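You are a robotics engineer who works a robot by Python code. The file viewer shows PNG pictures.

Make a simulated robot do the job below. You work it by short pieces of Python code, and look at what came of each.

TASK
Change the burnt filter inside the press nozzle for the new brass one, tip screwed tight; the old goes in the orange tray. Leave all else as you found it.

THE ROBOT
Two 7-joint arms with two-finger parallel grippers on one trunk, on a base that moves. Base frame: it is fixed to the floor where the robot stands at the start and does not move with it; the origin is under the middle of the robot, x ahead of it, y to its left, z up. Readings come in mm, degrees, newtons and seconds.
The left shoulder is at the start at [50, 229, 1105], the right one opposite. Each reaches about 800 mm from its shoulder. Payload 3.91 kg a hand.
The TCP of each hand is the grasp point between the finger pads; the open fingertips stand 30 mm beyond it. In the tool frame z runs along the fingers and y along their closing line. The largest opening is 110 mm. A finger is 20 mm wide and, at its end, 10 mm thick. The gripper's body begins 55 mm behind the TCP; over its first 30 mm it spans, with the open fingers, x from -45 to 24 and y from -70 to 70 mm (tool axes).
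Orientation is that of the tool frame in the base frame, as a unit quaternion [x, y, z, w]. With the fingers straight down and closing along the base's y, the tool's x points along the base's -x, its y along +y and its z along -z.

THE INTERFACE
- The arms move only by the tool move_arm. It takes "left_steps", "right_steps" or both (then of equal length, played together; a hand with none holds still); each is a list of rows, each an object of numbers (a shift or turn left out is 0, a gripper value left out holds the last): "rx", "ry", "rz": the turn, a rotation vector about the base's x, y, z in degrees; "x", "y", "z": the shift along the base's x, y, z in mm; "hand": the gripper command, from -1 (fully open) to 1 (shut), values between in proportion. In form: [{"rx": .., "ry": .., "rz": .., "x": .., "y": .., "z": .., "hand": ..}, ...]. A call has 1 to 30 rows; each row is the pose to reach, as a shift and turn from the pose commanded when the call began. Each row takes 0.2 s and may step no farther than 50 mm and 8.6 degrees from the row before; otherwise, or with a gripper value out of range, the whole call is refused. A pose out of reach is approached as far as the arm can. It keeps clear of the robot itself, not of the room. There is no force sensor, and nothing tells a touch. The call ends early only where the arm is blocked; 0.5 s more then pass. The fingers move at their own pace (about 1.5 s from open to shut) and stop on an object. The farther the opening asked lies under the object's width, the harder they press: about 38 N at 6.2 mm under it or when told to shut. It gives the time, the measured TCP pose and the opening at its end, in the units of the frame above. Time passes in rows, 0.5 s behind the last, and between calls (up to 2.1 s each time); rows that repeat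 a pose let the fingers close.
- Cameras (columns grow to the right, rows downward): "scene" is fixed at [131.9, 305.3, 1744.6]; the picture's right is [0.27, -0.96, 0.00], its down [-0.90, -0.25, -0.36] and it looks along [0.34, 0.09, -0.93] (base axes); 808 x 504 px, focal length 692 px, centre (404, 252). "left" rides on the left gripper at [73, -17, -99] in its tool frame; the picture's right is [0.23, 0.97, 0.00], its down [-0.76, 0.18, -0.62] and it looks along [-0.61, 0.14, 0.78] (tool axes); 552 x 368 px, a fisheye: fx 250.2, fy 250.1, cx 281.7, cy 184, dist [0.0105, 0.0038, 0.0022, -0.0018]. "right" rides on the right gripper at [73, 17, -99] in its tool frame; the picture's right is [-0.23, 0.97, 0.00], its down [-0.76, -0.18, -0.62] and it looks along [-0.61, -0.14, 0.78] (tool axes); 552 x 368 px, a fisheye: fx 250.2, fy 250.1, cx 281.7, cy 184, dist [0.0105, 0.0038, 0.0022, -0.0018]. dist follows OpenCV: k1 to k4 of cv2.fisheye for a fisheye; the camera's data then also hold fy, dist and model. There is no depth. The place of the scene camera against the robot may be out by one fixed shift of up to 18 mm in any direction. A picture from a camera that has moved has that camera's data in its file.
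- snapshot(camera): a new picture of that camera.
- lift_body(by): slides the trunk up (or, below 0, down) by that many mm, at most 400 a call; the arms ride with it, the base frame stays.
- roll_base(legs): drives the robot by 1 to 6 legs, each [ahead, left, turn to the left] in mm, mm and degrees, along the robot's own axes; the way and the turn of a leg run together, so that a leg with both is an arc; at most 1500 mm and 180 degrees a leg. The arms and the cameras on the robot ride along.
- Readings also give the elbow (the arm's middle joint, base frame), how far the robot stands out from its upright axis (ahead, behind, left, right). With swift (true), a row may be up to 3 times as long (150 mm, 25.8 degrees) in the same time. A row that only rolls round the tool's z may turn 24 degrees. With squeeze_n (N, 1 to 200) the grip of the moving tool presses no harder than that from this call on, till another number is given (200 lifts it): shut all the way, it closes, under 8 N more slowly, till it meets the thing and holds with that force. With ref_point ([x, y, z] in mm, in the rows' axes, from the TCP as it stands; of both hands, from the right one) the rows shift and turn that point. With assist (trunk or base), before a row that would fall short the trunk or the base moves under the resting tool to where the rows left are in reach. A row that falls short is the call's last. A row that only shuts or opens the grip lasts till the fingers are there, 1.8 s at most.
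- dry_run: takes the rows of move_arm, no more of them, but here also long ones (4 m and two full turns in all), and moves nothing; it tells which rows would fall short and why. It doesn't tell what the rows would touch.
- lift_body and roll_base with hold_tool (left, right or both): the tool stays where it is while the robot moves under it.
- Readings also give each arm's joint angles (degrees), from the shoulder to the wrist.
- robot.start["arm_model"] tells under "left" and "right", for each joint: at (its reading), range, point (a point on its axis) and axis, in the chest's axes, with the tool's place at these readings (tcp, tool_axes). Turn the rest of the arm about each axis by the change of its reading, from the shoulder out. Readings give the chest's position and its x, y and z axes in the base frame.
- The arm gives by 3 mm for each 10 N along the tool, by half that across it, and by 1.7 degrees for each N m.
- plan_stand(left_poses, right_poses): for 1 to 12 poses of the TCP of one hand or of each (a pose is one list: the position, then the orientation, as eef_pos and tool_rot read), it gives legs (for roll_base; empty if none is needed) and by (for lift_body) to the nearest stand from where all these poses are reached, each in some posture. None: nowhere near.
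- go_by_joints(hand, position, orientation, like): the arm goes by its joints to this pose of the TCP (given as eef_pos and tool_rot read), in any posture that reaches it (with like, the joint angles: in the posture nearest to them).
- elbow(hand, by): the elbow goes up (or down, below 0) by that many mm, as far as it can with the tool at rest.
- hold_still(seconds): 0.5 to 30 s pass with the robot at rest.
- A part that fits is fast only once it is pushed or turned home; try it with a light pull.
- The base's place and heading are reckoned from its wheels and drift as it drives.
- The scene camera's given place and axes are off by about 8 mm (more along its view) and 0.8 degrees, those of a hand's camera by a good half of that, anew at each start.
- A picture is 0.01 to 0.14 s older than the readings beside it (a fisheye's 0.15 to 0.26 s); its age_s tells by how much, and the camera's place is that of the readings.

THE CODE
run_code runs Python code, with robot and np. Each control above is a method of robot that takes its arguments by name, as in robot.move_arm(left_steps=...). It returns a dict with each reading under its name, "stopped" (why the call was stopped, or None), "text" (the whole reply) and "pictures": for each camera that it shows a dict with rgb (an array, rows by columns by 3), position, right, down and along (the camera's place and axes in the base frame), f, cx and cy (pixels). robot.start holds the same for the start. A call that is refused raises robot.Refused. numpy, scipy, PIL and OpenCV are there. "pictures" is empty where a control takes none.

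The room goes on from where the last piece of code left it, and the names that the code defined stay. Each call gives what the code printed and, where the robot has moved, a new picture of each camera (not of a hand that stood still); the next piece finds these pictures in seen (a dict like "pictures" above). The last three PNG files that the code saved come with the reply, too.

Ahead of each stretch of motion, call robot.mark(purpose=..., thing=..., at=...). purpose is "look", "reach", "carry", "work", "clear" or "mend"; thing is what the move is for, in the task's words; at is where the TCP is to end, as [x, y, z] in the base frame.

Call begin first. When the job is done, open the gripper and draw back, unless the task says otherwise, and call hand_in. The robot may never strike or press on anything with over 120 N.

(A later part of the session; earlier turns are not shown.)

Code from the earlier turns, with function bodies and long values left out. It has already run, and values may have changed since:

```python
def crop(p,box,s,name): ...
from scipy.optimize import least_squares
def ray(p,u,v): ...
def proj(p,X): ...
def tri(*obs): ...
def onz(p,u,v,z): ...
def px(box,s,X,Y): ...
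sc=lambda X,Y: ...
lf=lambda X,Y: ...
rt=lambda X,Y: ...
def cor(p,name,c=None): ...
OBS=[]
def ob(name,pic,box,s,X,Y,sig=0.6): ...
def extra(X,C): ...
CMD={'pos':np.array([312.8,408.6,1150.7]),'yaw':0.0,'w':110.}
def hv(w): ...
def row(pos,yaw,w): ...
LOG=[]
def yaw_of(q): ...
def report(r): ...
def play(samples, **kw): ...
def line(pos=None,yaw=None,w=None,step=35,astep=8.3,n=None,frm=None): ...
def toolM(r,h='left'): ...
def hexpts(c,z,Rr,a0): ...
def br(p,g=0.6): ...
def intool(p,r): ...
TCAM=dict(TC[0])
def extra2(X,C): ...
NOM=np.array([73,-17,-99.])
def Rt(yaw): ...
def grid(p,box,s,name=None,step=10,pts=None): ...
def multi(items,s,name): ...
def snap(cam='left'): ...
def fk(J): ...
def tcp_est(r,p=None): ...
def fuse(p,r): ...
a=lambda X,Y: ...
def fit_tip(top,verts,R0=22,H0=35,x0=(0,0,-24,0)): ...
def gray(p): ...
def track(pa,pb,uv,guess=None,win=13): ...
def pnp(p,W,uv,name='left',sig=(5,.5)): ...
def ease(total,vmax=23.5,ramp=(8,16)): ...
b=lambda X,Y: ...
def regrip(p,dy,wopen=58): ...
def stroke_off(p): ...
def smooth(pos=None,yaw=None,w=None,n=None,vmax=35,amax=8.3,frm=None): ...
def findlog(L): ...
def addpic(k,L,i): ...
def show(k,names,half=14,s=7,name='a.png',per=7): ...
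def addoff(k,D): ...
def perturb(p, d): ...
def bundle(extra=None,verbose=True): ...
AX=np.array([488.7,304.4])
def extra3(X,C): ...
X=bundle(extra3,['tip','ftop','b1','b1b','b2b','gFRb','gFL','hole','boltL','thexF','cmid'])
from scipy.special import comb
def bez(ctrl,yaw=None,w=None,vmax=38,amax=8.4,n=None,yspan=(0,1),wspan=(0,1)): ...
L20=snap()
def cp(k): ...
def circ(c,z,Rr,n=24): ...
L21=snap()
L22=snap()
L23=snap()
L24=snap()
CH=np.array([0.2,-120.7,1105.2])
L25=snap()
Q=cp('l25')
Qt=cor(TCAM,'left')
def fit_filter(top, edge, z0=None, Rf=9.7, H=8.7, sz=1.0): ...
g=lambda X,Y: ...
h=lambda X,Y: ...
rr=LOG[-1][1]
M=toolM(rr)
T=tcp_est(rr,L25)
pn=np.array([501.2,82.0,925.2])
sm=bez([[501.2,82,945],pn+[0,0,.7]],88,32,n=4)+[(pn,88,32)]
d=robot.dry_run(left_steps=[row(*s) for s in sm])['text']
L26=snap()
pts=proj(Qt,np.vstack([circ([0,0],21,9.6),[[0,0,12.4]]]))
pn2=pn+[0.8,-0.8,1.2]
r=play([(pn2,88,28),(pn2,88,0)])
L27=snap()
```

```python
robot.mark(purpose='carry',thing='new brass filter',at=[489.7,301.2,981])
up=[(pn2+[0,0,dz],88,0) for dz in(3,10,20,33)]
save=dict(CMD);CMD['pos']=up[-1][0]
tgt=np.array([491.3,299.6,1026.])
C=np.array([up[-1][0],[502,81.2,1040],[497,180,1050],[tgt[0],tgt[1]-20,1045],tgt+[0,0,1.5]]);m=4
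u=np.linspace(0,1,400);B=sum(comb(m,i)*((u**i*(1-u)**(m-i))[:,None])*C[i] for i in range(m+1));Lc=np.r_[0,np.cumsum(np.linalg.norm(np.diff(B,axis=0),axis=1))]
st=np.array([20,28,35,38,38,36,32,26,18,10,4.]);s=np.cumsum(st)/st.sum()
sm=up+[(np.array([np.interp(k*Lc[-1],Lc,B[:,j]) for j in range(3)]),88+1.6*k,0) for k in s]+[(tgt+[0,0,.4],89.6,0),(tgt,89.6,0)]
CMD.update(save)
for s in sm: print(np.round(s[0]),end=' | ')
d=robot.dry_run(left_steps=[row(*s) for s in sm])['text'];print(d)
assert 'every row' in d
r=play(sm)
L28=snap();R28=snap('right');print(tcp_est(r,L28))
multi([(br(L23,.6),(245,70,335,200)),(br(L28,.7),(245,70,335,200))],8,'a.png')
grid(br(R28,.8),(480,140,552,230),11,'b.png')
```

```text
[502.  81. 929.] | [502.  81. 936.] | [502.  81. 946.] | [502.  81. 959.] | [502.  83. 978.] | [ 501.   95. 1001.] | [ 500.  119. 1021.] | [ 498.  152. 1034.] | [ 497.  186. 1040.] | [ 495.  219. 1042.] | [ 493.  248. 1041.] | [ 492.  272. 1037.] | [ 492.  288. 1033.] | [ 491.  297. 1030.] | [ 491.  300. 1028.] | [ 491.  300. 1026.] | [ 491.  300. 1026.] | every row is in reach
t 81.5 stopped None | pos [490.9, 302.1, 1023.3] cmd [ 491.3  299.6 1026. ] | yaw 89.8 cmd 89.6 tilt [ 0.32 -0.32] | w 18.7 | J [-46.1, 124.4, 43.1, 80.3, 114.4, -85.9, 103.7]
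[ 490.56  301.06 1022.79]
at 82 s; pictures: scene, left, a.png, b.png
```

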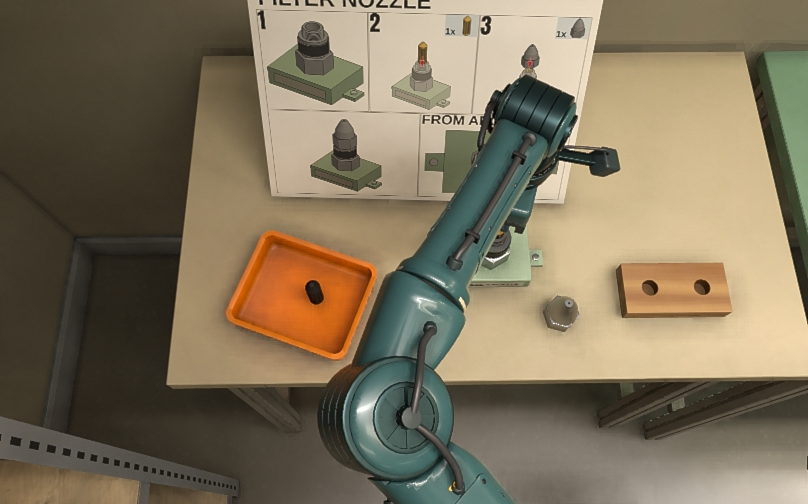

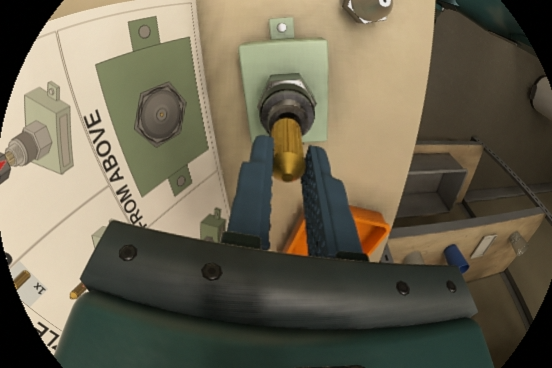

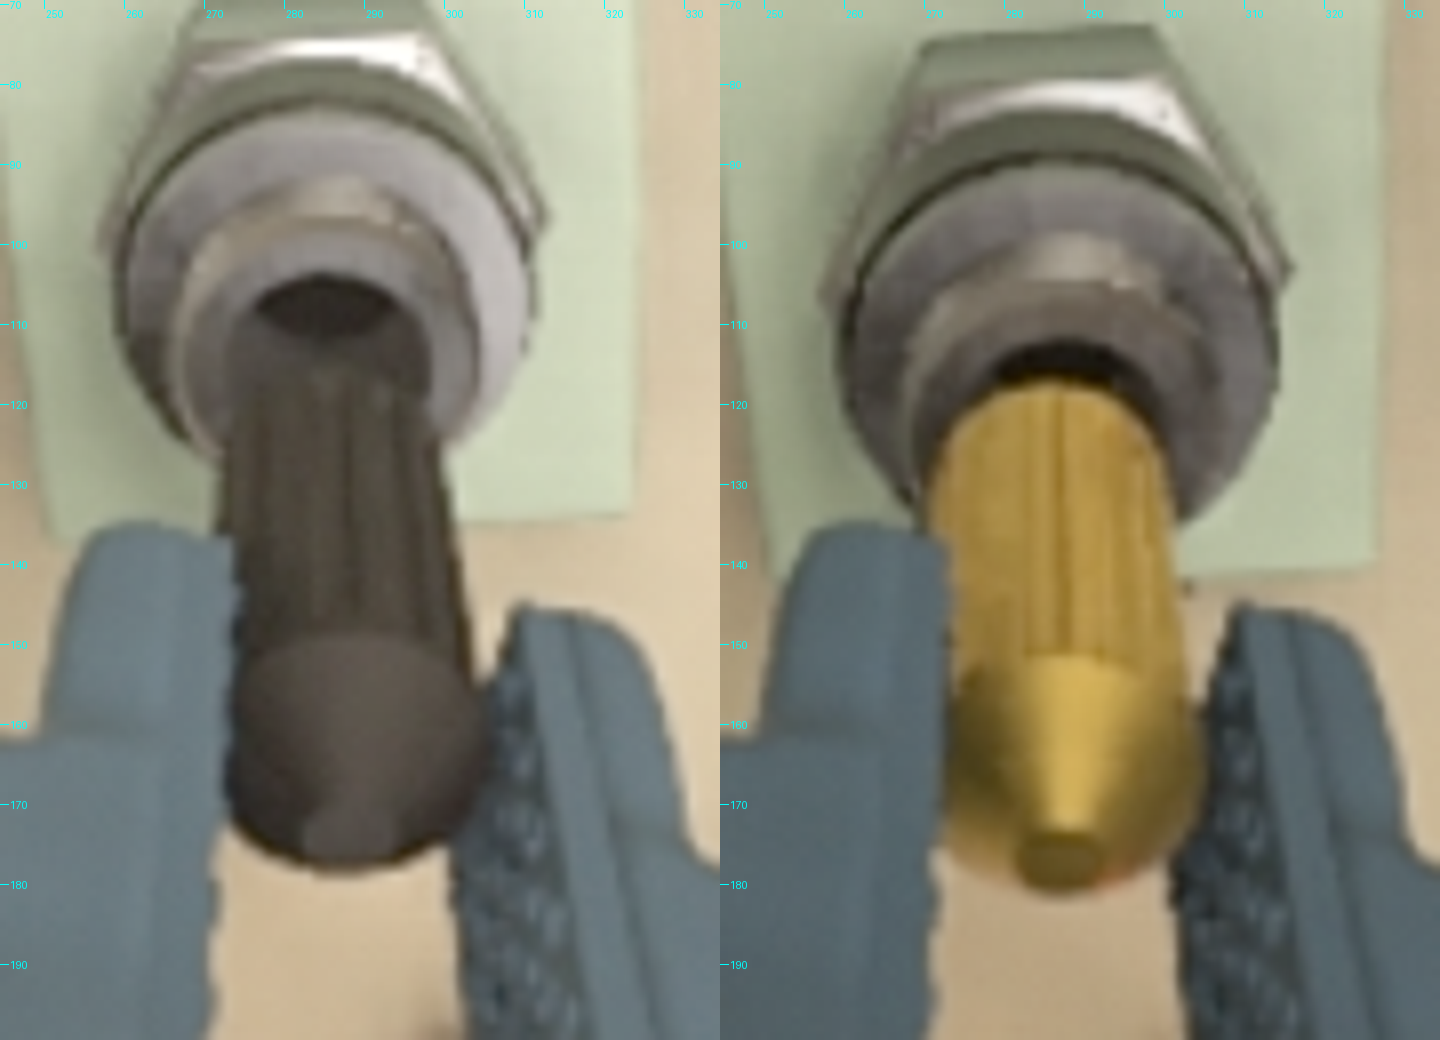

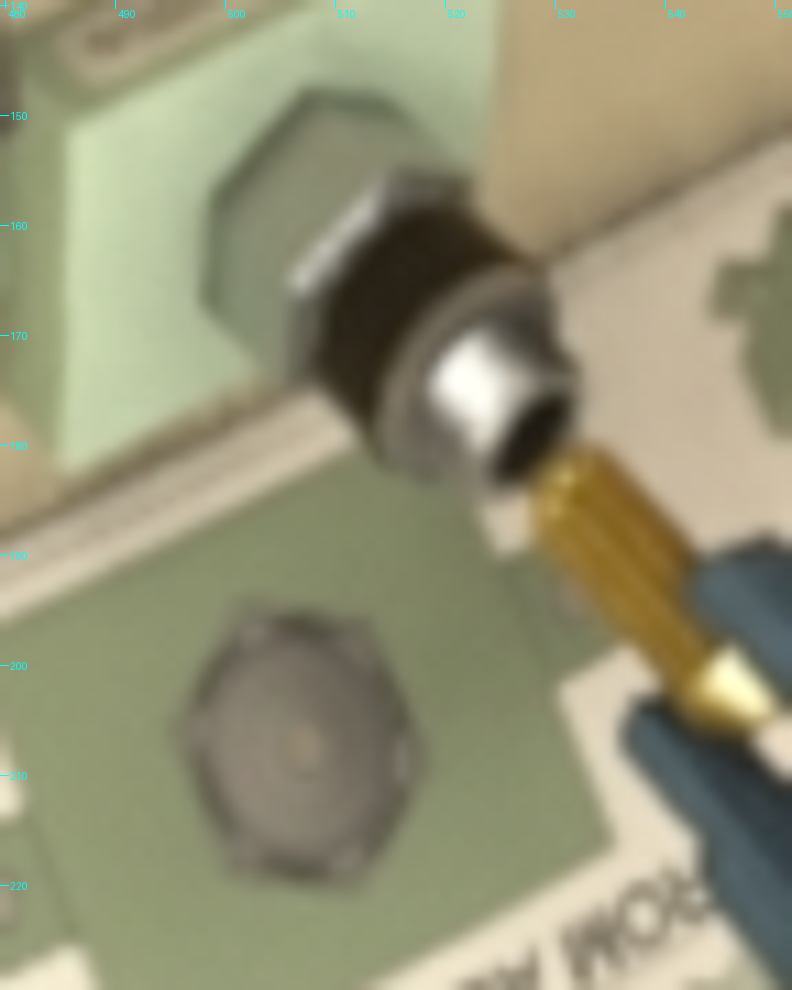

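```python
nm=['boltR','gFR','gBR','gFL','cmid','cg1','cg2','cg3','cbolt','cx']
addoff('l20',{'boltR':(-4,9),'gFR':(-10,-2),'gBR':(-6,-2),'gFL':(-3,6),'cmid':(2,-3),'cg1':(3,-8),'cg2':(0,0),'cg3':(4,9),'cbolt':(5,10),'cx':(2,-8)})
u20=np.array([next([o[2],o[3]] for o in OBS if o[0]==n and o[1]=='l20') for n in nm]);W=np.array([X[n] for n in nm])
def locate(L,r,ref=L20,uref=u20,W=W,shift=(0,0,0),show=False):
    p=fuse(L,r);p['position']=p['position']-np.array(shift)
    g=proj(cor(p,'left'),W)+(uref-proj(cor(fuse(L20,LOG[I20][1]),'left'),W))
    u=track(ref,L,uref,g,win=11)
    q,T,x,e=pnp(p,W,u,sig=(5,.25))
    M=np.stack([q[k] for k in('right','down','along')],1)@np.stack([Qt[k] for k in('right','down','along')],0)
    ax=M.T@(np.array([*AX,947.6])-T)
    if show: print(np.round(proj(q,W)-u,1).T)
    return T,ax,x,e,M
I20=[i for i,(c,r) in enumerate(LOG) if r['time']==60.8][0]
ii=lambda t:[r for c,r in LOG if r['time']==t][0]
for nme,L,t,sh in(('20',L20,60.8,0),('21',L21,62.5,0),('22',L22,64.1,0),('23',L23,66.4,0),('28',L28,81.5,(1,-3.2,0))):
    o=locate(L,ii(t),shift=sh if sh else (0,0,0),show=nme=='28');print(nme,'TCP',o[0],'bore in tool',o[1],o[2],o[3],'tilt',np.degrees(o[4][:2,2]))
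pts=proj(Qt,np.vstack([circ(o[1][:2],o[1][2],10.3),circ(o[1][:2],o[1][2]+16.1,21.5)]))
grid(br(L28,.7),(250,80,325,150),14,'a.png',pts=pts)
```

```text
20 TCP [ 487.28  306.12 1013.06] bore in tool [ 1.41 -1.22 65.47] [-1.23 39.95  0.94 -0.1  -0.34 -0.09] 0.23294372033125868 tilt [ 0.18 -0.27]
21 TCP [488.79 305.37 978.68] bore in tool [ 0.84 -0.05 31.08] [-0.06 40.69  0.61 -0.11  0.12 -0.14] 12.446021008588856 tilt [-0.25 -0.24]
22 TCP [488.72 305.58 982.57] bore in tool [ 0.87 -0.11 34.98] [-0.23 41.51  1.1  -0.32  0.15 -0.16] 18.427789738885423 tilt [-0.21 -0.51]
23 TCP [ 488.65  305.75 1035.67] bore in tool [ 1.   -0.13 88.08] [-0.77 40.95 -1.58 -0.06 -0.13 -0.11] 0.5125032950663467 tilt [-0.05 -0.23]
[[  0.8 208.4 -33.8 -39.4 -87.3 -10.    0.1   2.6  -0.    1.9]
 [ 27.9 -29.7  12.7 -11.8 -51.9  -0.1  -0.  -13.4  25.8  32.7]]
28 TCP [ 495.36  330.81 1005.52] bore in tool [20.9   6.82 60.11] [  5.88  26.42 -17.38  -5.09  -0.1    0.03] 29.51294355526618 tilt [ 0.26 -5.36]
at 82 s; pictures: a.png
```

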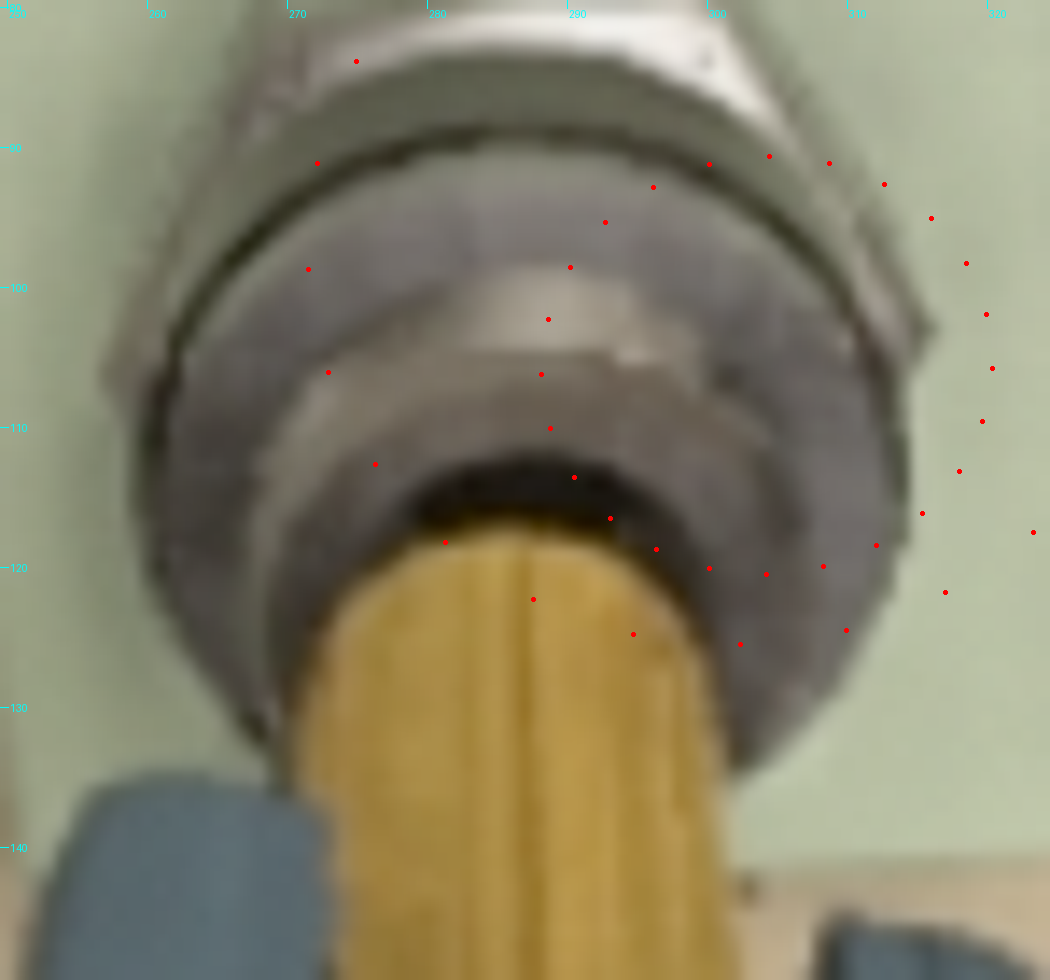

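```python
def tcp_est(r,p=None):
    ch=np.array([0.0,0.3,1105.2]) if r['time']<72 else CH
    L=[np.array(r['left_eef_pos']),fk(r['left_joint angles'])+ch]
    if p is not None: L.append(p['position']-toolM(r)@NOM)
    return np.mean(L,0)
for nme,L,t,sh in(('20',L20,60.8,0),('21',L21,62.5,0),('22',L22,64.1,0),('23',L23,66.4,0),('28',L28,81.5,(1,-3.2,0))):
    o=locate(L,ii(t),shift=sh if sh else (0,0,0),show=nme=='28');print(nme,'TCP',o[0],'bore in tool',o[1],o[2],o[3],'tilt',np.degrees(o[4][:2,2]))
pts=proj(Qt,np.vstack([circ(o[1][:2],o[1][2],10.3),circ(o[1][:2],o[1][2]+16.1,21.5)]))
o23=locate(L23,ii(66.4));pts23=proj(Qt,np.vstack([circ(o23[1][:2],o23[1][2],10.3),circ(o23[1][:2],o23[1][2]+16.1,21.5)]))
multi([(br(L23,.7),(250,75,325,150),pts23),(br(L28,.7),(250,75,325,150),pts)],10,'a.png')
```

```text
20 TCP [ 487.29  306.2  1013.06] bore in tool [ 1.46 -1.21 65.48] [-1.15 -0.31  0.94 -0.13 -0.34 -0.1 ] 0.23189418871499612 tilt [ 0.18 -0.29]
21 TCP [488.8  305.42 978.67] bore in tool [ 0.88 -0.04 31.07] [ 0.02  0.41  0.61 -0.12  0.12 -0.15] 12.492236611348385 tilt [-0.25 -0.26]
22 TCP [488.56 305.6  981.63] bore in tool [ 1.03 -0.23 34.03] [-0.32  1.2   0.15 -0.09  0.1  -0.24] 17.595839642785315 tilt [-0.15 -0.28]
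23 TCP [ 488.66  305.83 1035.67] bore in tool [ 1.05 -0.12 88.07] [-0.69  0.69 -1.58 -0.08 -0.13 -0.11] 0.5123939012001323 tilt [-0.05 -0.25]
[[ -0.4   0.3  -0.1   8.9 -63.8   0.3  -0.1  -0.3  -0.1   0.5]
 [ -0.2   0.2   0.5  76.8 -98.7  -0.4  -0.1   0.3  -0.3   0. ]]
28 TCP [ 490.47  303.8  1024.8 ] bore in tool [-1.14  1.75 77.19] [ 0.99 -0.59  1.9  -0.13  0.17 -0.12] 12.615506467540817 tilt [-0.02 -0.41]
at 82 s; pictures: a.png
```

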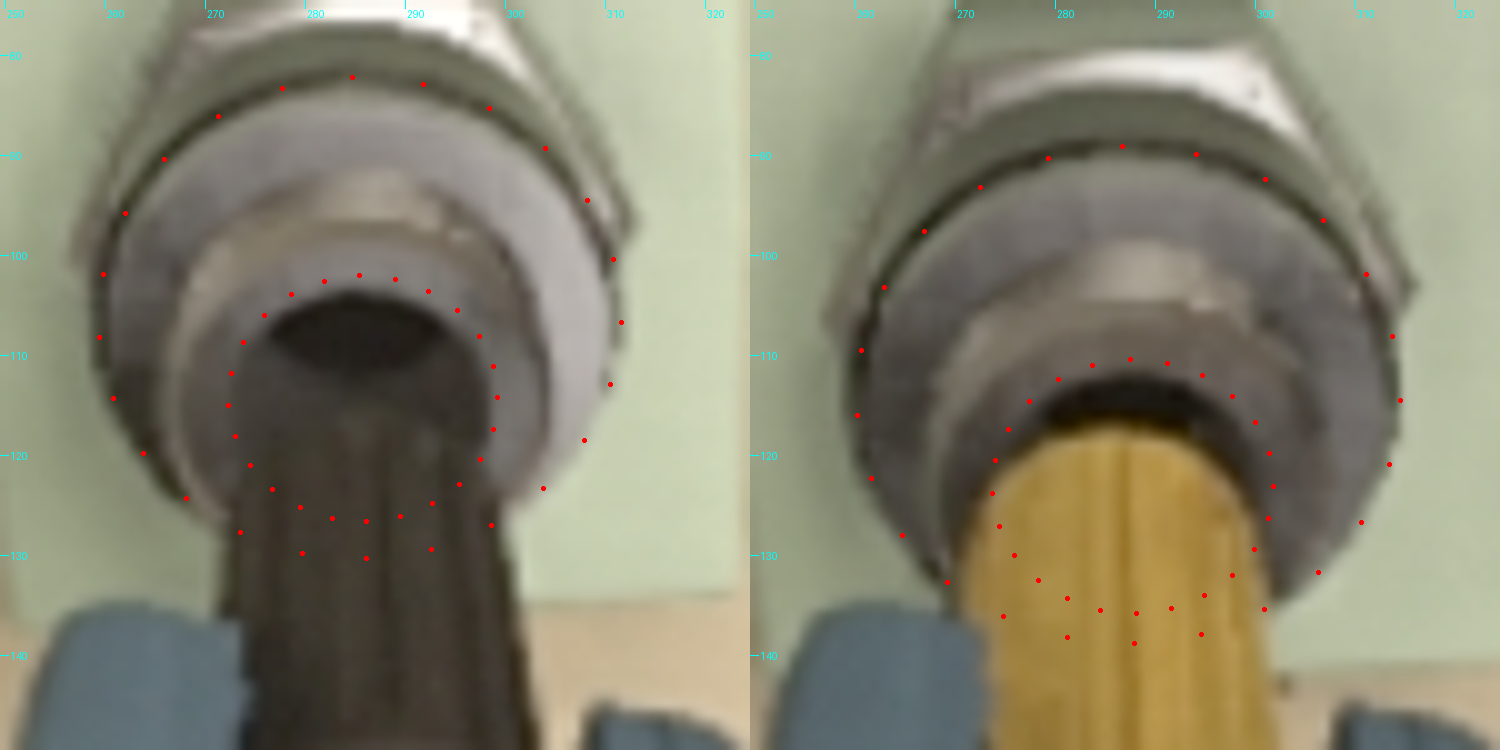

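```python
t2=CMD['pos']+[-1.9,2.5,-9.5]
r=play([(CMD['pos']+[-1.4,1.9,-5],89.6,0),(t2+[0,0,.6],89.6,0),(t2,89.6,0)])
L29=snap();R29=snap('right');print(tcp_est(r,L29))
keep=[0,1,2,5,6,7,8,9]
def loc2(L,r,sh=(1,-3.2,0)): return locate(L,r,ref=L20,uref=u20[keep],W=W[keep],shift=sh,show=True)
o=loc2(L29,r);print('TCP',o[0],'bore in tool',o[1],o[2],o[3])
pts=proj(Qt,np.vstack([circ(o[1][:2],o[1][2],10.3),circ(o[1][:2],o[1][2]+16.1,21.5)]))
multi([(br(L29,.6),(250,80,325,150),pts),(br(R29,.8),(505,155,552,205))],12,'a.png')
```

```text
t 82.4 stopped None | pos [489.2, 302.8, 1014.3] cmd [ 489.4  302.1 1016.5] | yaw 89.8 cmd 89.6 tilt [ 0.16 -0.32] | w 18.7 | J [-47.2, 123.4, 43.9, 81.1, 113.2, -85.5, 104.0]
[ 488.9   302.77 1014.36]
[[-0.2 -0.1  0.1 -0.   0.2 -0.2 -0.1  0.3]
 [-0.4  0.5  0.6  0.1  0.1 -0.4 -0.4 -0.1]]
TCP [ 488.19  304.46 1015.45] bore in tool [-0.19 -0.16 67.85] [ 0.02 -1.89  0.85 -0.09 -0.1  -0.05] 0.23739014583540374
at 82 s; pictures: scene, left, a.png
```

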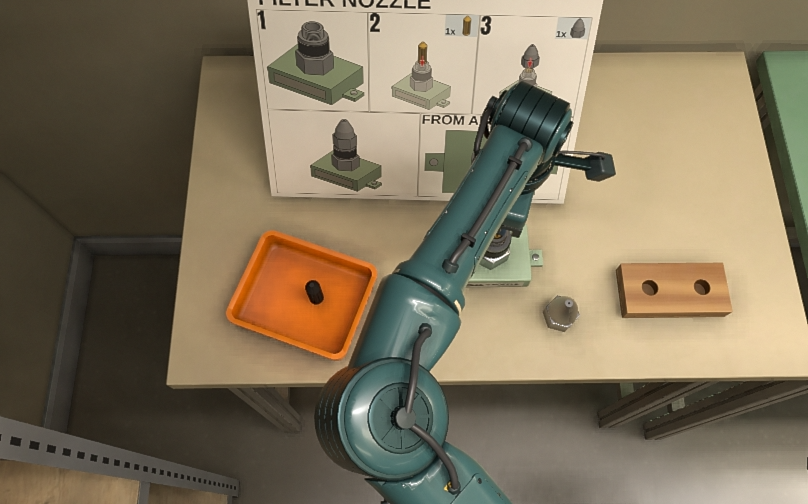

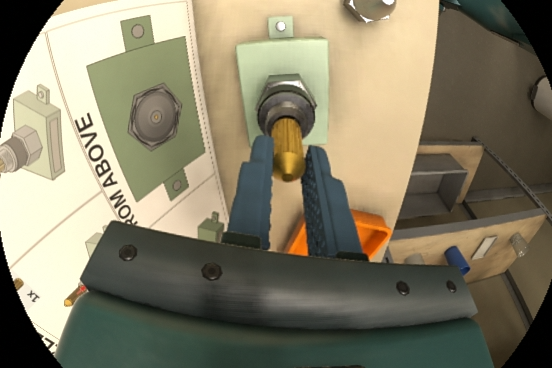

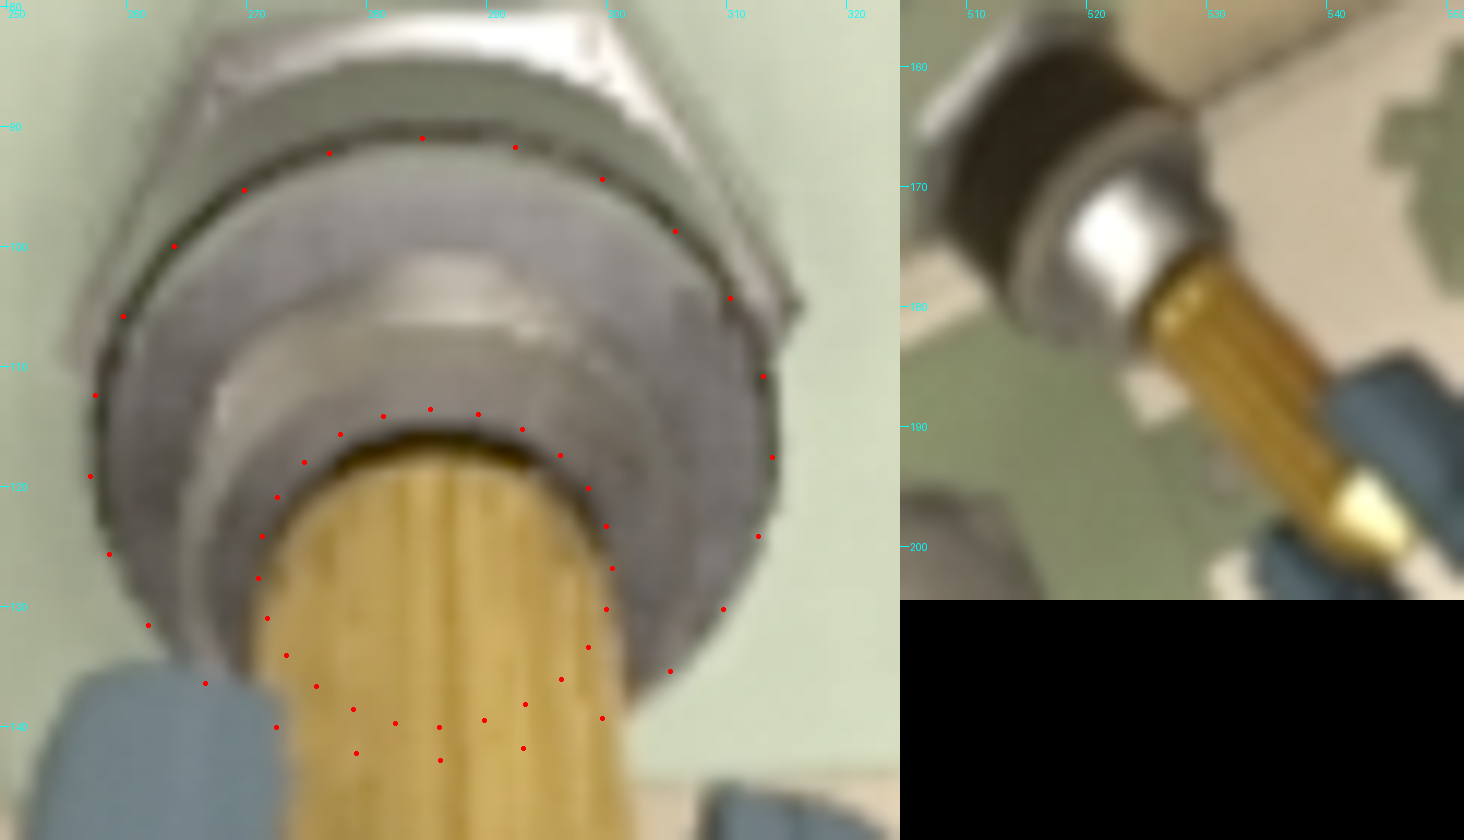

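```python
robot.mark(purpose='work',thing='new brass filter (insert)',at=[489,303.8,978])
t3=t2+[0,1.1,0]
r=play([(t3+[0,0,dz],89.6,0) for dz in(-1,-3,-5.5,-8,-9)])
L30=snap();R30=snap('right');print(tcp_est(r,L30))
o=loc2(L30,r);print('TCP',o[0],'bore in tool',o[1],o[2],o[3])
multi([(br(L29,.6),(250,80,325,190)),(br(L30,.6),(250,80,325,190)),(br(R30,.8),(505,155,552,205))],8,'a.png')
```

```text
t 83.7 stopped None | pos [489.3, 302.9, 1004.8] cmd [ 489.4  303.2 1007.5] | yaw 89.7 cmd 89.6 tilt [ 0.4  -0.57] | w 18.7 | J [-47.9, 122.9, 43.6, 81.6, 113.1, -84.2, 104.1]
[ 488.9   302.98 1005.02]
[[-0.1  0.3  0.2  0.2 -0.2 -0.3 -0.2  0.1]
 [-0.4  0.3  0.9 -0.4 -0.2  0.3 -0.4  0.1]]
TCP [ 488.19  305.12 1006.12] bore in tool [-0.18 -0.15 58.53] [ 0.55 -1.15  1.   -0.37 -0.07 -0.23] 0.29721828763018365
at 84 s; pictures: scene, left, a.png
```

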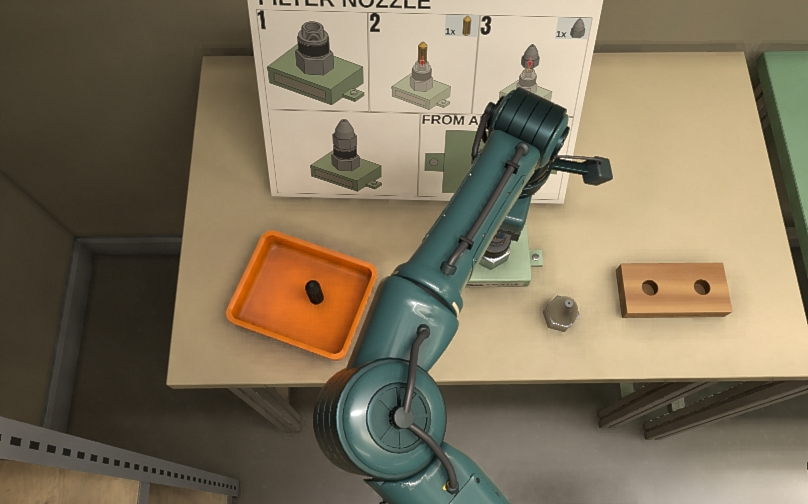

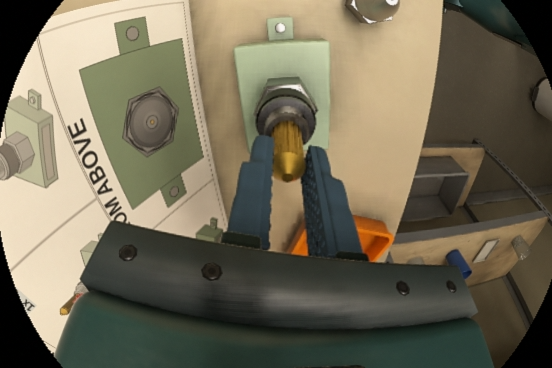

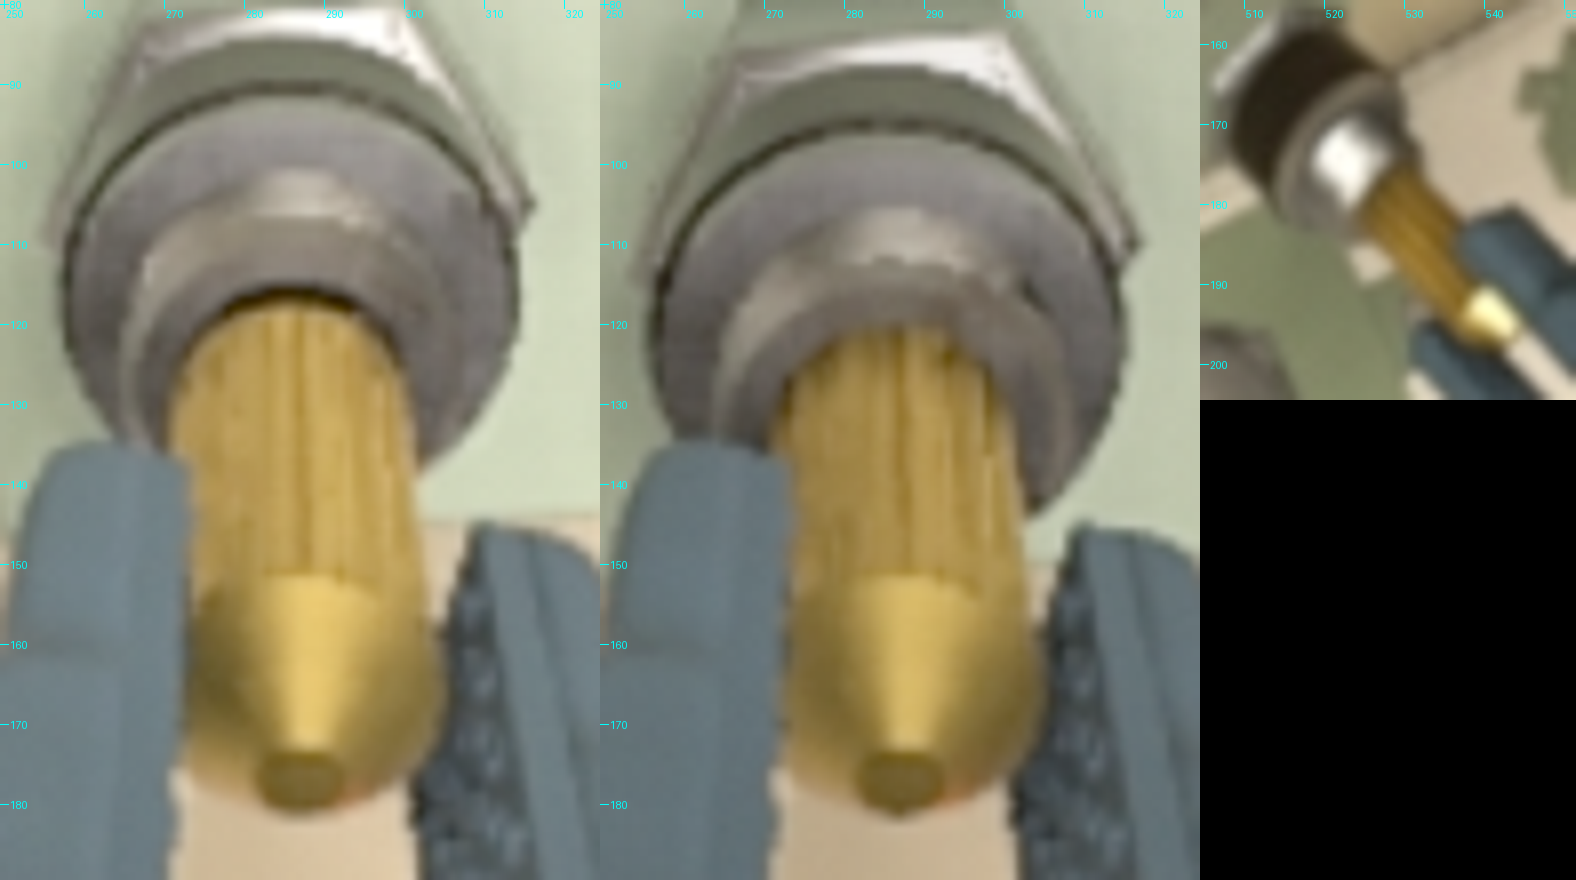

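```python
t4=np.array([t3[0]-0.2,t3[1]-0.8,0])
r=play([(t4+[0,0,z],89.6,0) for z in(1003,997,991,986,983,980.5,978.5)])
L31=snap();R31=snap('right');print(tcp_est(r,L31))
multi([(br(L22,.6),(250,80,325,190)),(br(L31,.6),(250,80,325,190)),(br(R31,.8),(505,155,552,205))],8,'a.png')
```

```text
t 85.4 stopped None | pos [487.2, 302.7, 981.5] cmd [489.2 302.4 978.5] | yaw 89.7 cmd 89.6 tilt [ 0.48 -0.49] | w 18.7 | J [-50.0, 122.3, 42.6, 83.1, 112.0, -80.7, 104.7]
[488.14 302.49 980.37]
at 85 s; pictures: scene, left, a.png
```

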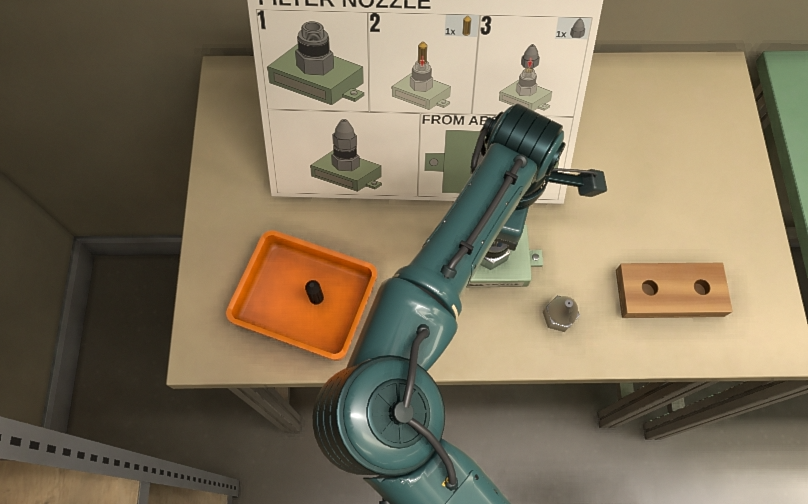

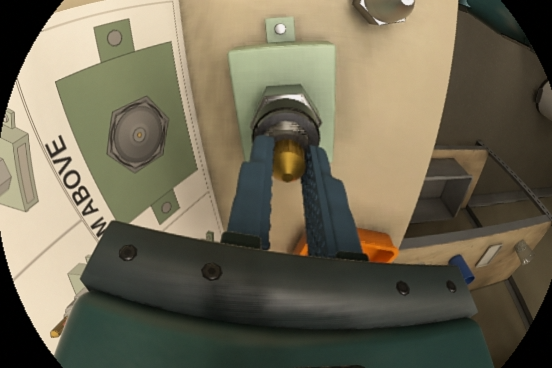

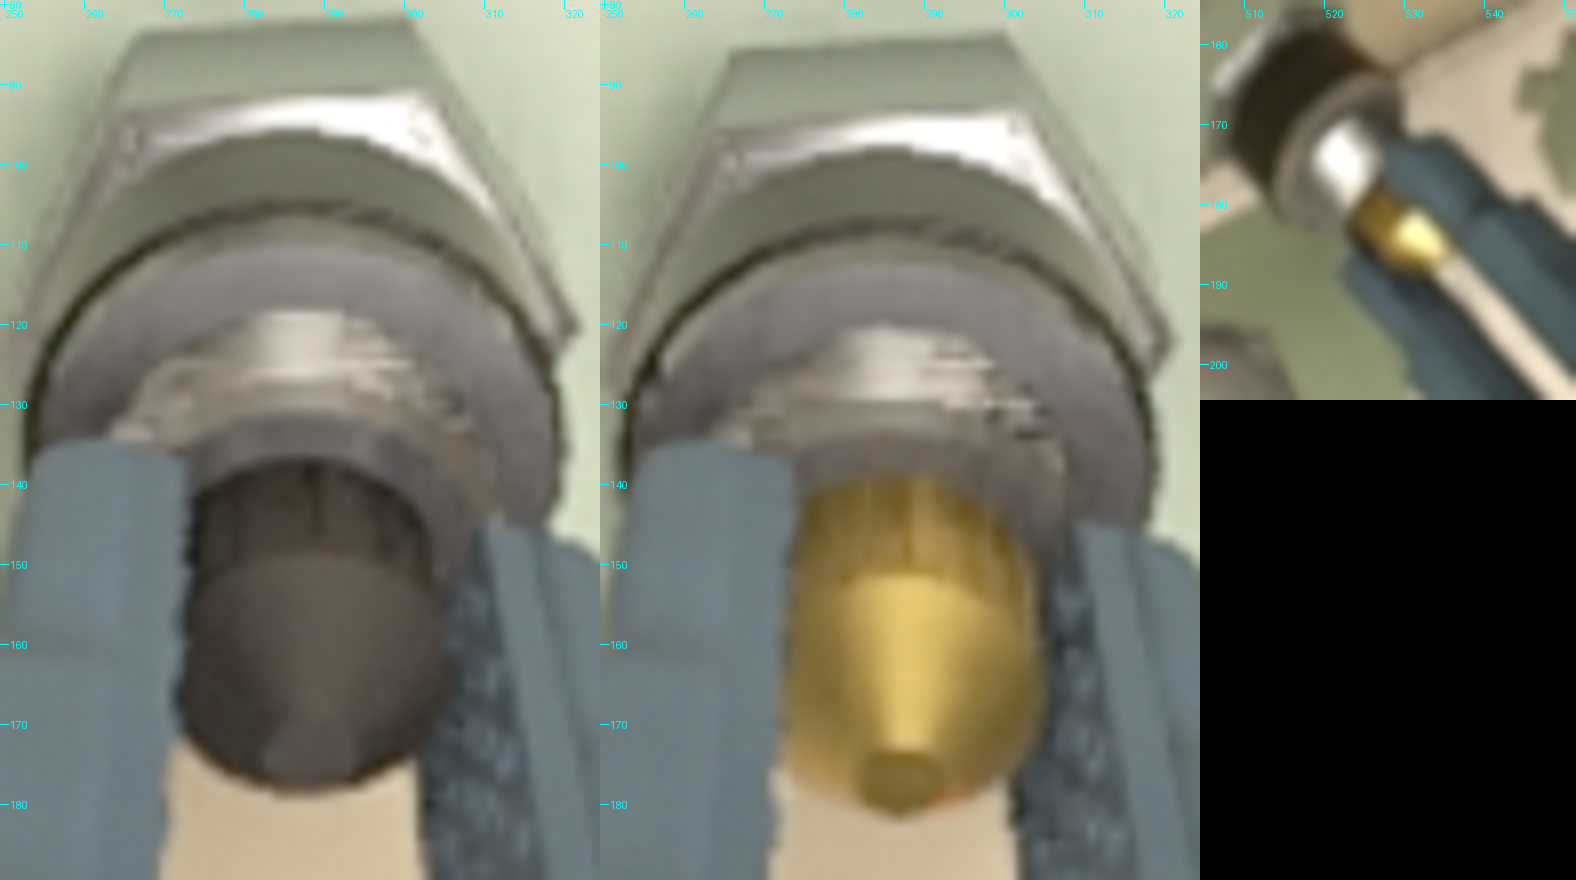

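```python
r=play([(t4+[0,0,z],89.6,0) for z in(983,984.8,985.2)])
L32=snap();print(tcp_est(r,L32))
multi([(br(L31,.6),(255,100,320,190)),(br(L32,.6),(255,100,320,190))],11,'a.png')
pts=[(280,28),(139,134),(114,38),(301,96),(265,98),(287,177)]
print((track(L31,L32,pts)-pts).T)
```

```text
t 86.4 stopped None | pos [487.9, 302.9, 982.5] cmd [489.2 302.4 985.2] | yaw 89.7 cmd 89.6 tilt [ 0.16 -0.49] | w 18.7 | J [-49.7, 122.5, 42.5, 82.9, 112.3, -81.1, 104.6]
[488.17 302.17 982.17]
[[-0.32 -1.97  0.12 -0.25  0.53 -0.02]
 [-0.23 -4.69 -0.32 -0.53 -0.75  0.05]]
at 86 s; pictures: scene, a.png
```

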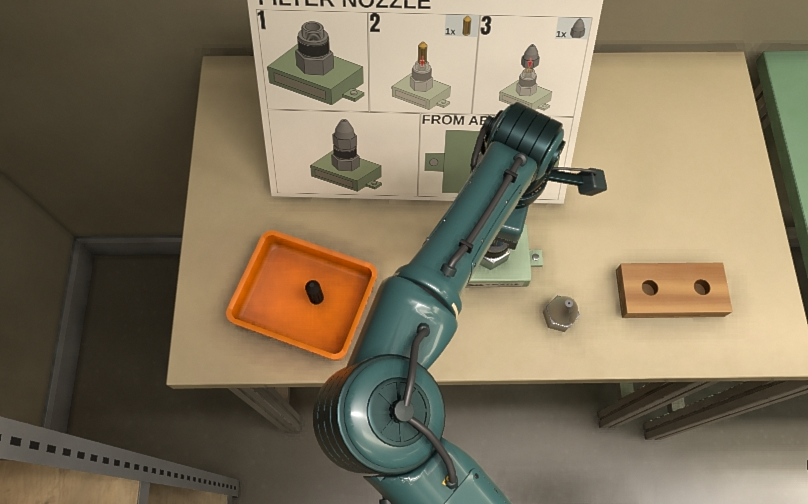

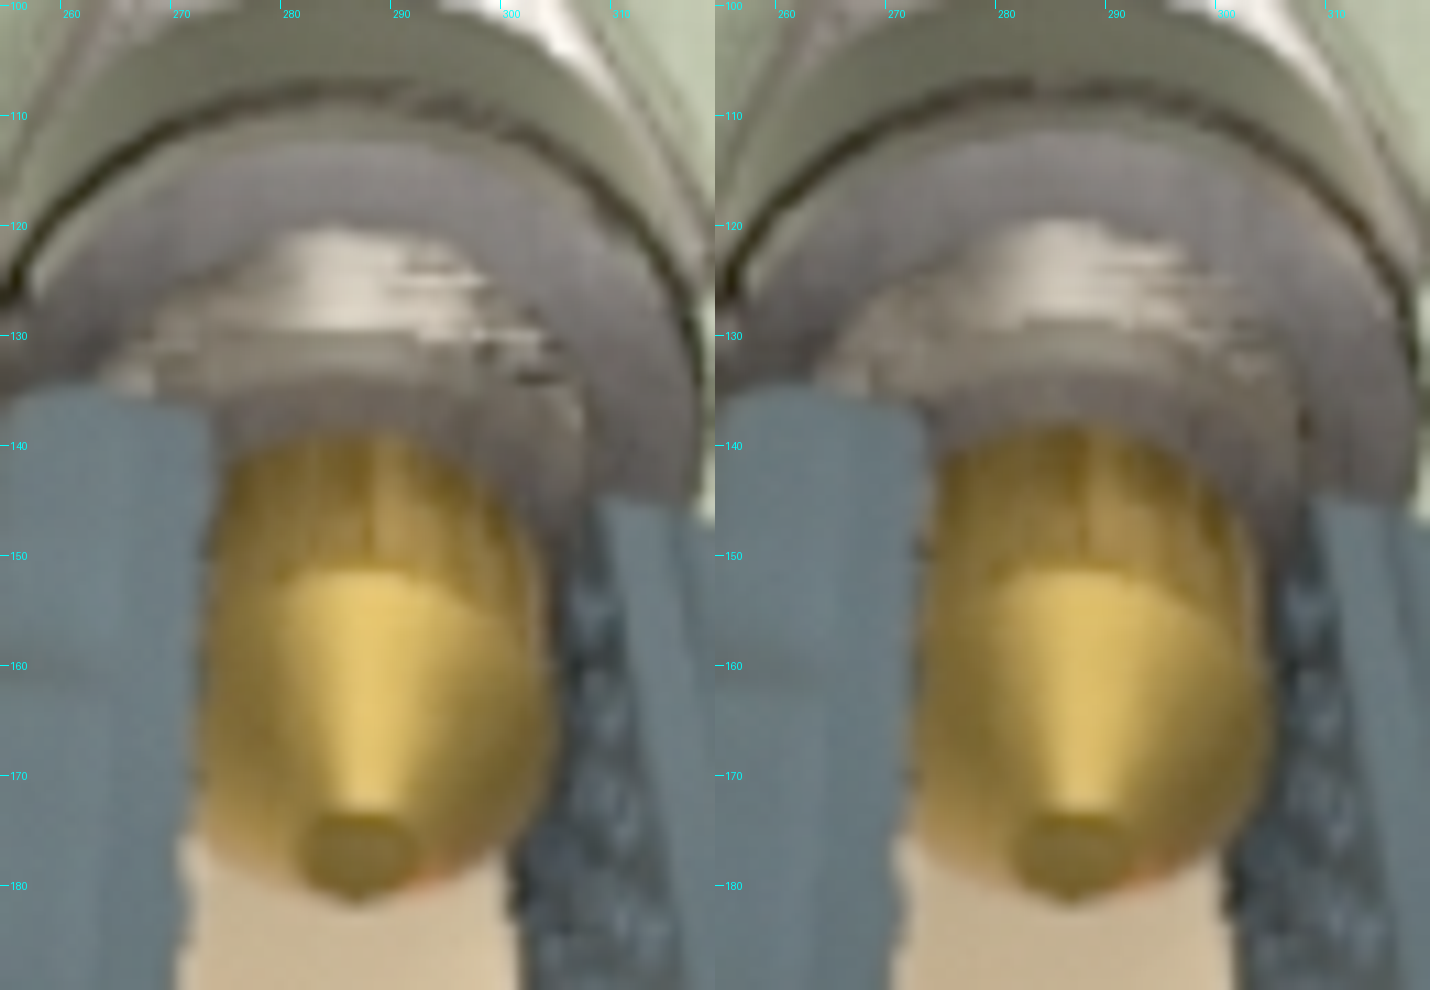

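```python
r=play([(t4+[0,0,z],89.6,0) for z in(982,978.5,975.5,974,973.5)])
L33=snap();print(tcp_est(r,L33))
multi([(br(L31,.6),(255,100,320,190)),(br(L33,.6),(255,100,320,190))],11,'a.png')
pts=[(280,28),(114,38),(301,96),(265,98),(287,177),(286,120)]
print((track(L31,L33,pts)-pts).T)
```

```text
t 87.4 stopped None | pos [487.7, 301.6, 981.1] cmd [489.2 302.4 973.5] | yaw 89.7 cmd 89.6 tilt [ 0.73 -0.25] | w 18.7 | J [-49.8, 122.4, 42.3, 83.3, 111.8, -80.3, 104.9]
[488.36 301.97 980.4 ]
[[ 0.23  0.06  0.27  0.42  0.04  0.16]
 [-0.07 -0.09 -0.15  0.16 -0.13 -0.43]]
at 87 s; pictures: scene, a.png
```

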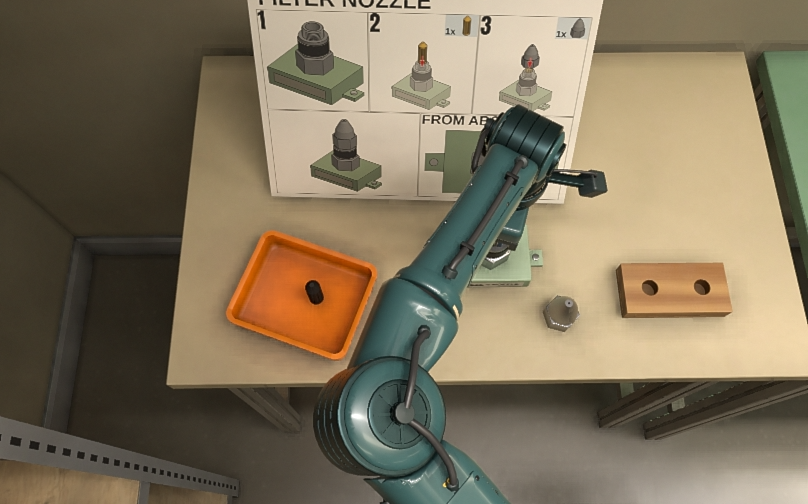

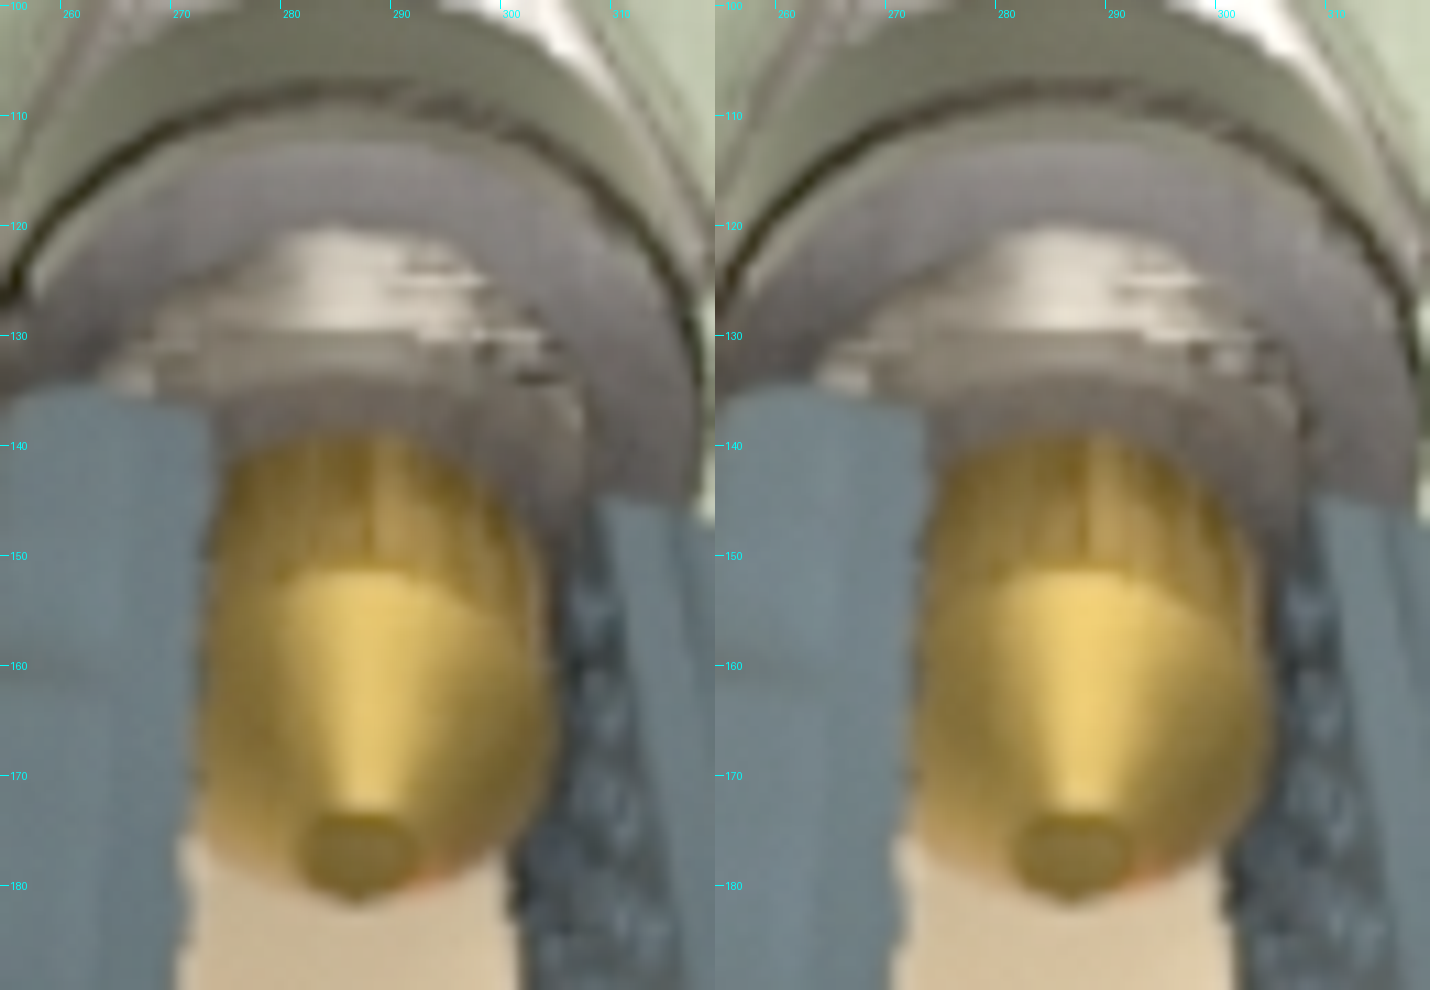

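```python
robot.mark(purpose='clear',thing='new brass filter',at=[488.5,303,1013])
pz=t4+[0,0,982.5]
r=play([(t4+[0,0,978.5],89.6,0),(pz,89.6,0),(pz,89.6,42)]+smooth(t4+[0,0,1015],n=5,frm=(pz,89.6,42)))
L34=snap();R34=snap('right');print(tcp_est(r,L34))
o=loc2(L34,r,(0,-1.5,0));print('TCP',o[0],'bore in tool',o[1])
o20=locate(L20,ii(60.8))
for nme,oo,L in(('old',o20,L20),('new',o,L34)):
    print(nme,[(z,proj(Qt,oo[4].T@(np.array([*AX,z])-oo[0]))) for z in(968,970,972)])
multi([(br(L20,.6),(250,80,325,160)),(br(L34,.7),(250,80,325,160))],10,'a.png')
```

```text
t 89.8 stopped None | pos [486.5, 302.4, 1013.7] cmd [ 489.2  302.4 1015. ] | yaw 89.7 cmd 89.6 tilt [ 0.16 -0.32] | w 41.8 | J [-46.5, 123.4, 42.8, 81.5, 113.6, -85.0, 104.0]
[ 486.8   302.59 1012.86]
[[-0.3  0.6  0.2  0.1 -0.2 -0.3 -0.1  0.1]
 [-0.2  0.2  0.8 -0.4 -0.3  0.2 -0.4  0.2]]
TCP [ 487.08  306.02 1012.08] bore in tool [ 1.14 -1.47 64.49]
old [(968, array([285.23, 140.13])), (970, array([285.26, 141.66])), (972, array([285.3 , 143.23]))]
new [(968, array([284.75, 141.19])), (970, array([284.79, 142.74])), (972, array([284.82, 144.33]))]
at 90 s; pictures: scene, left, a.png
```

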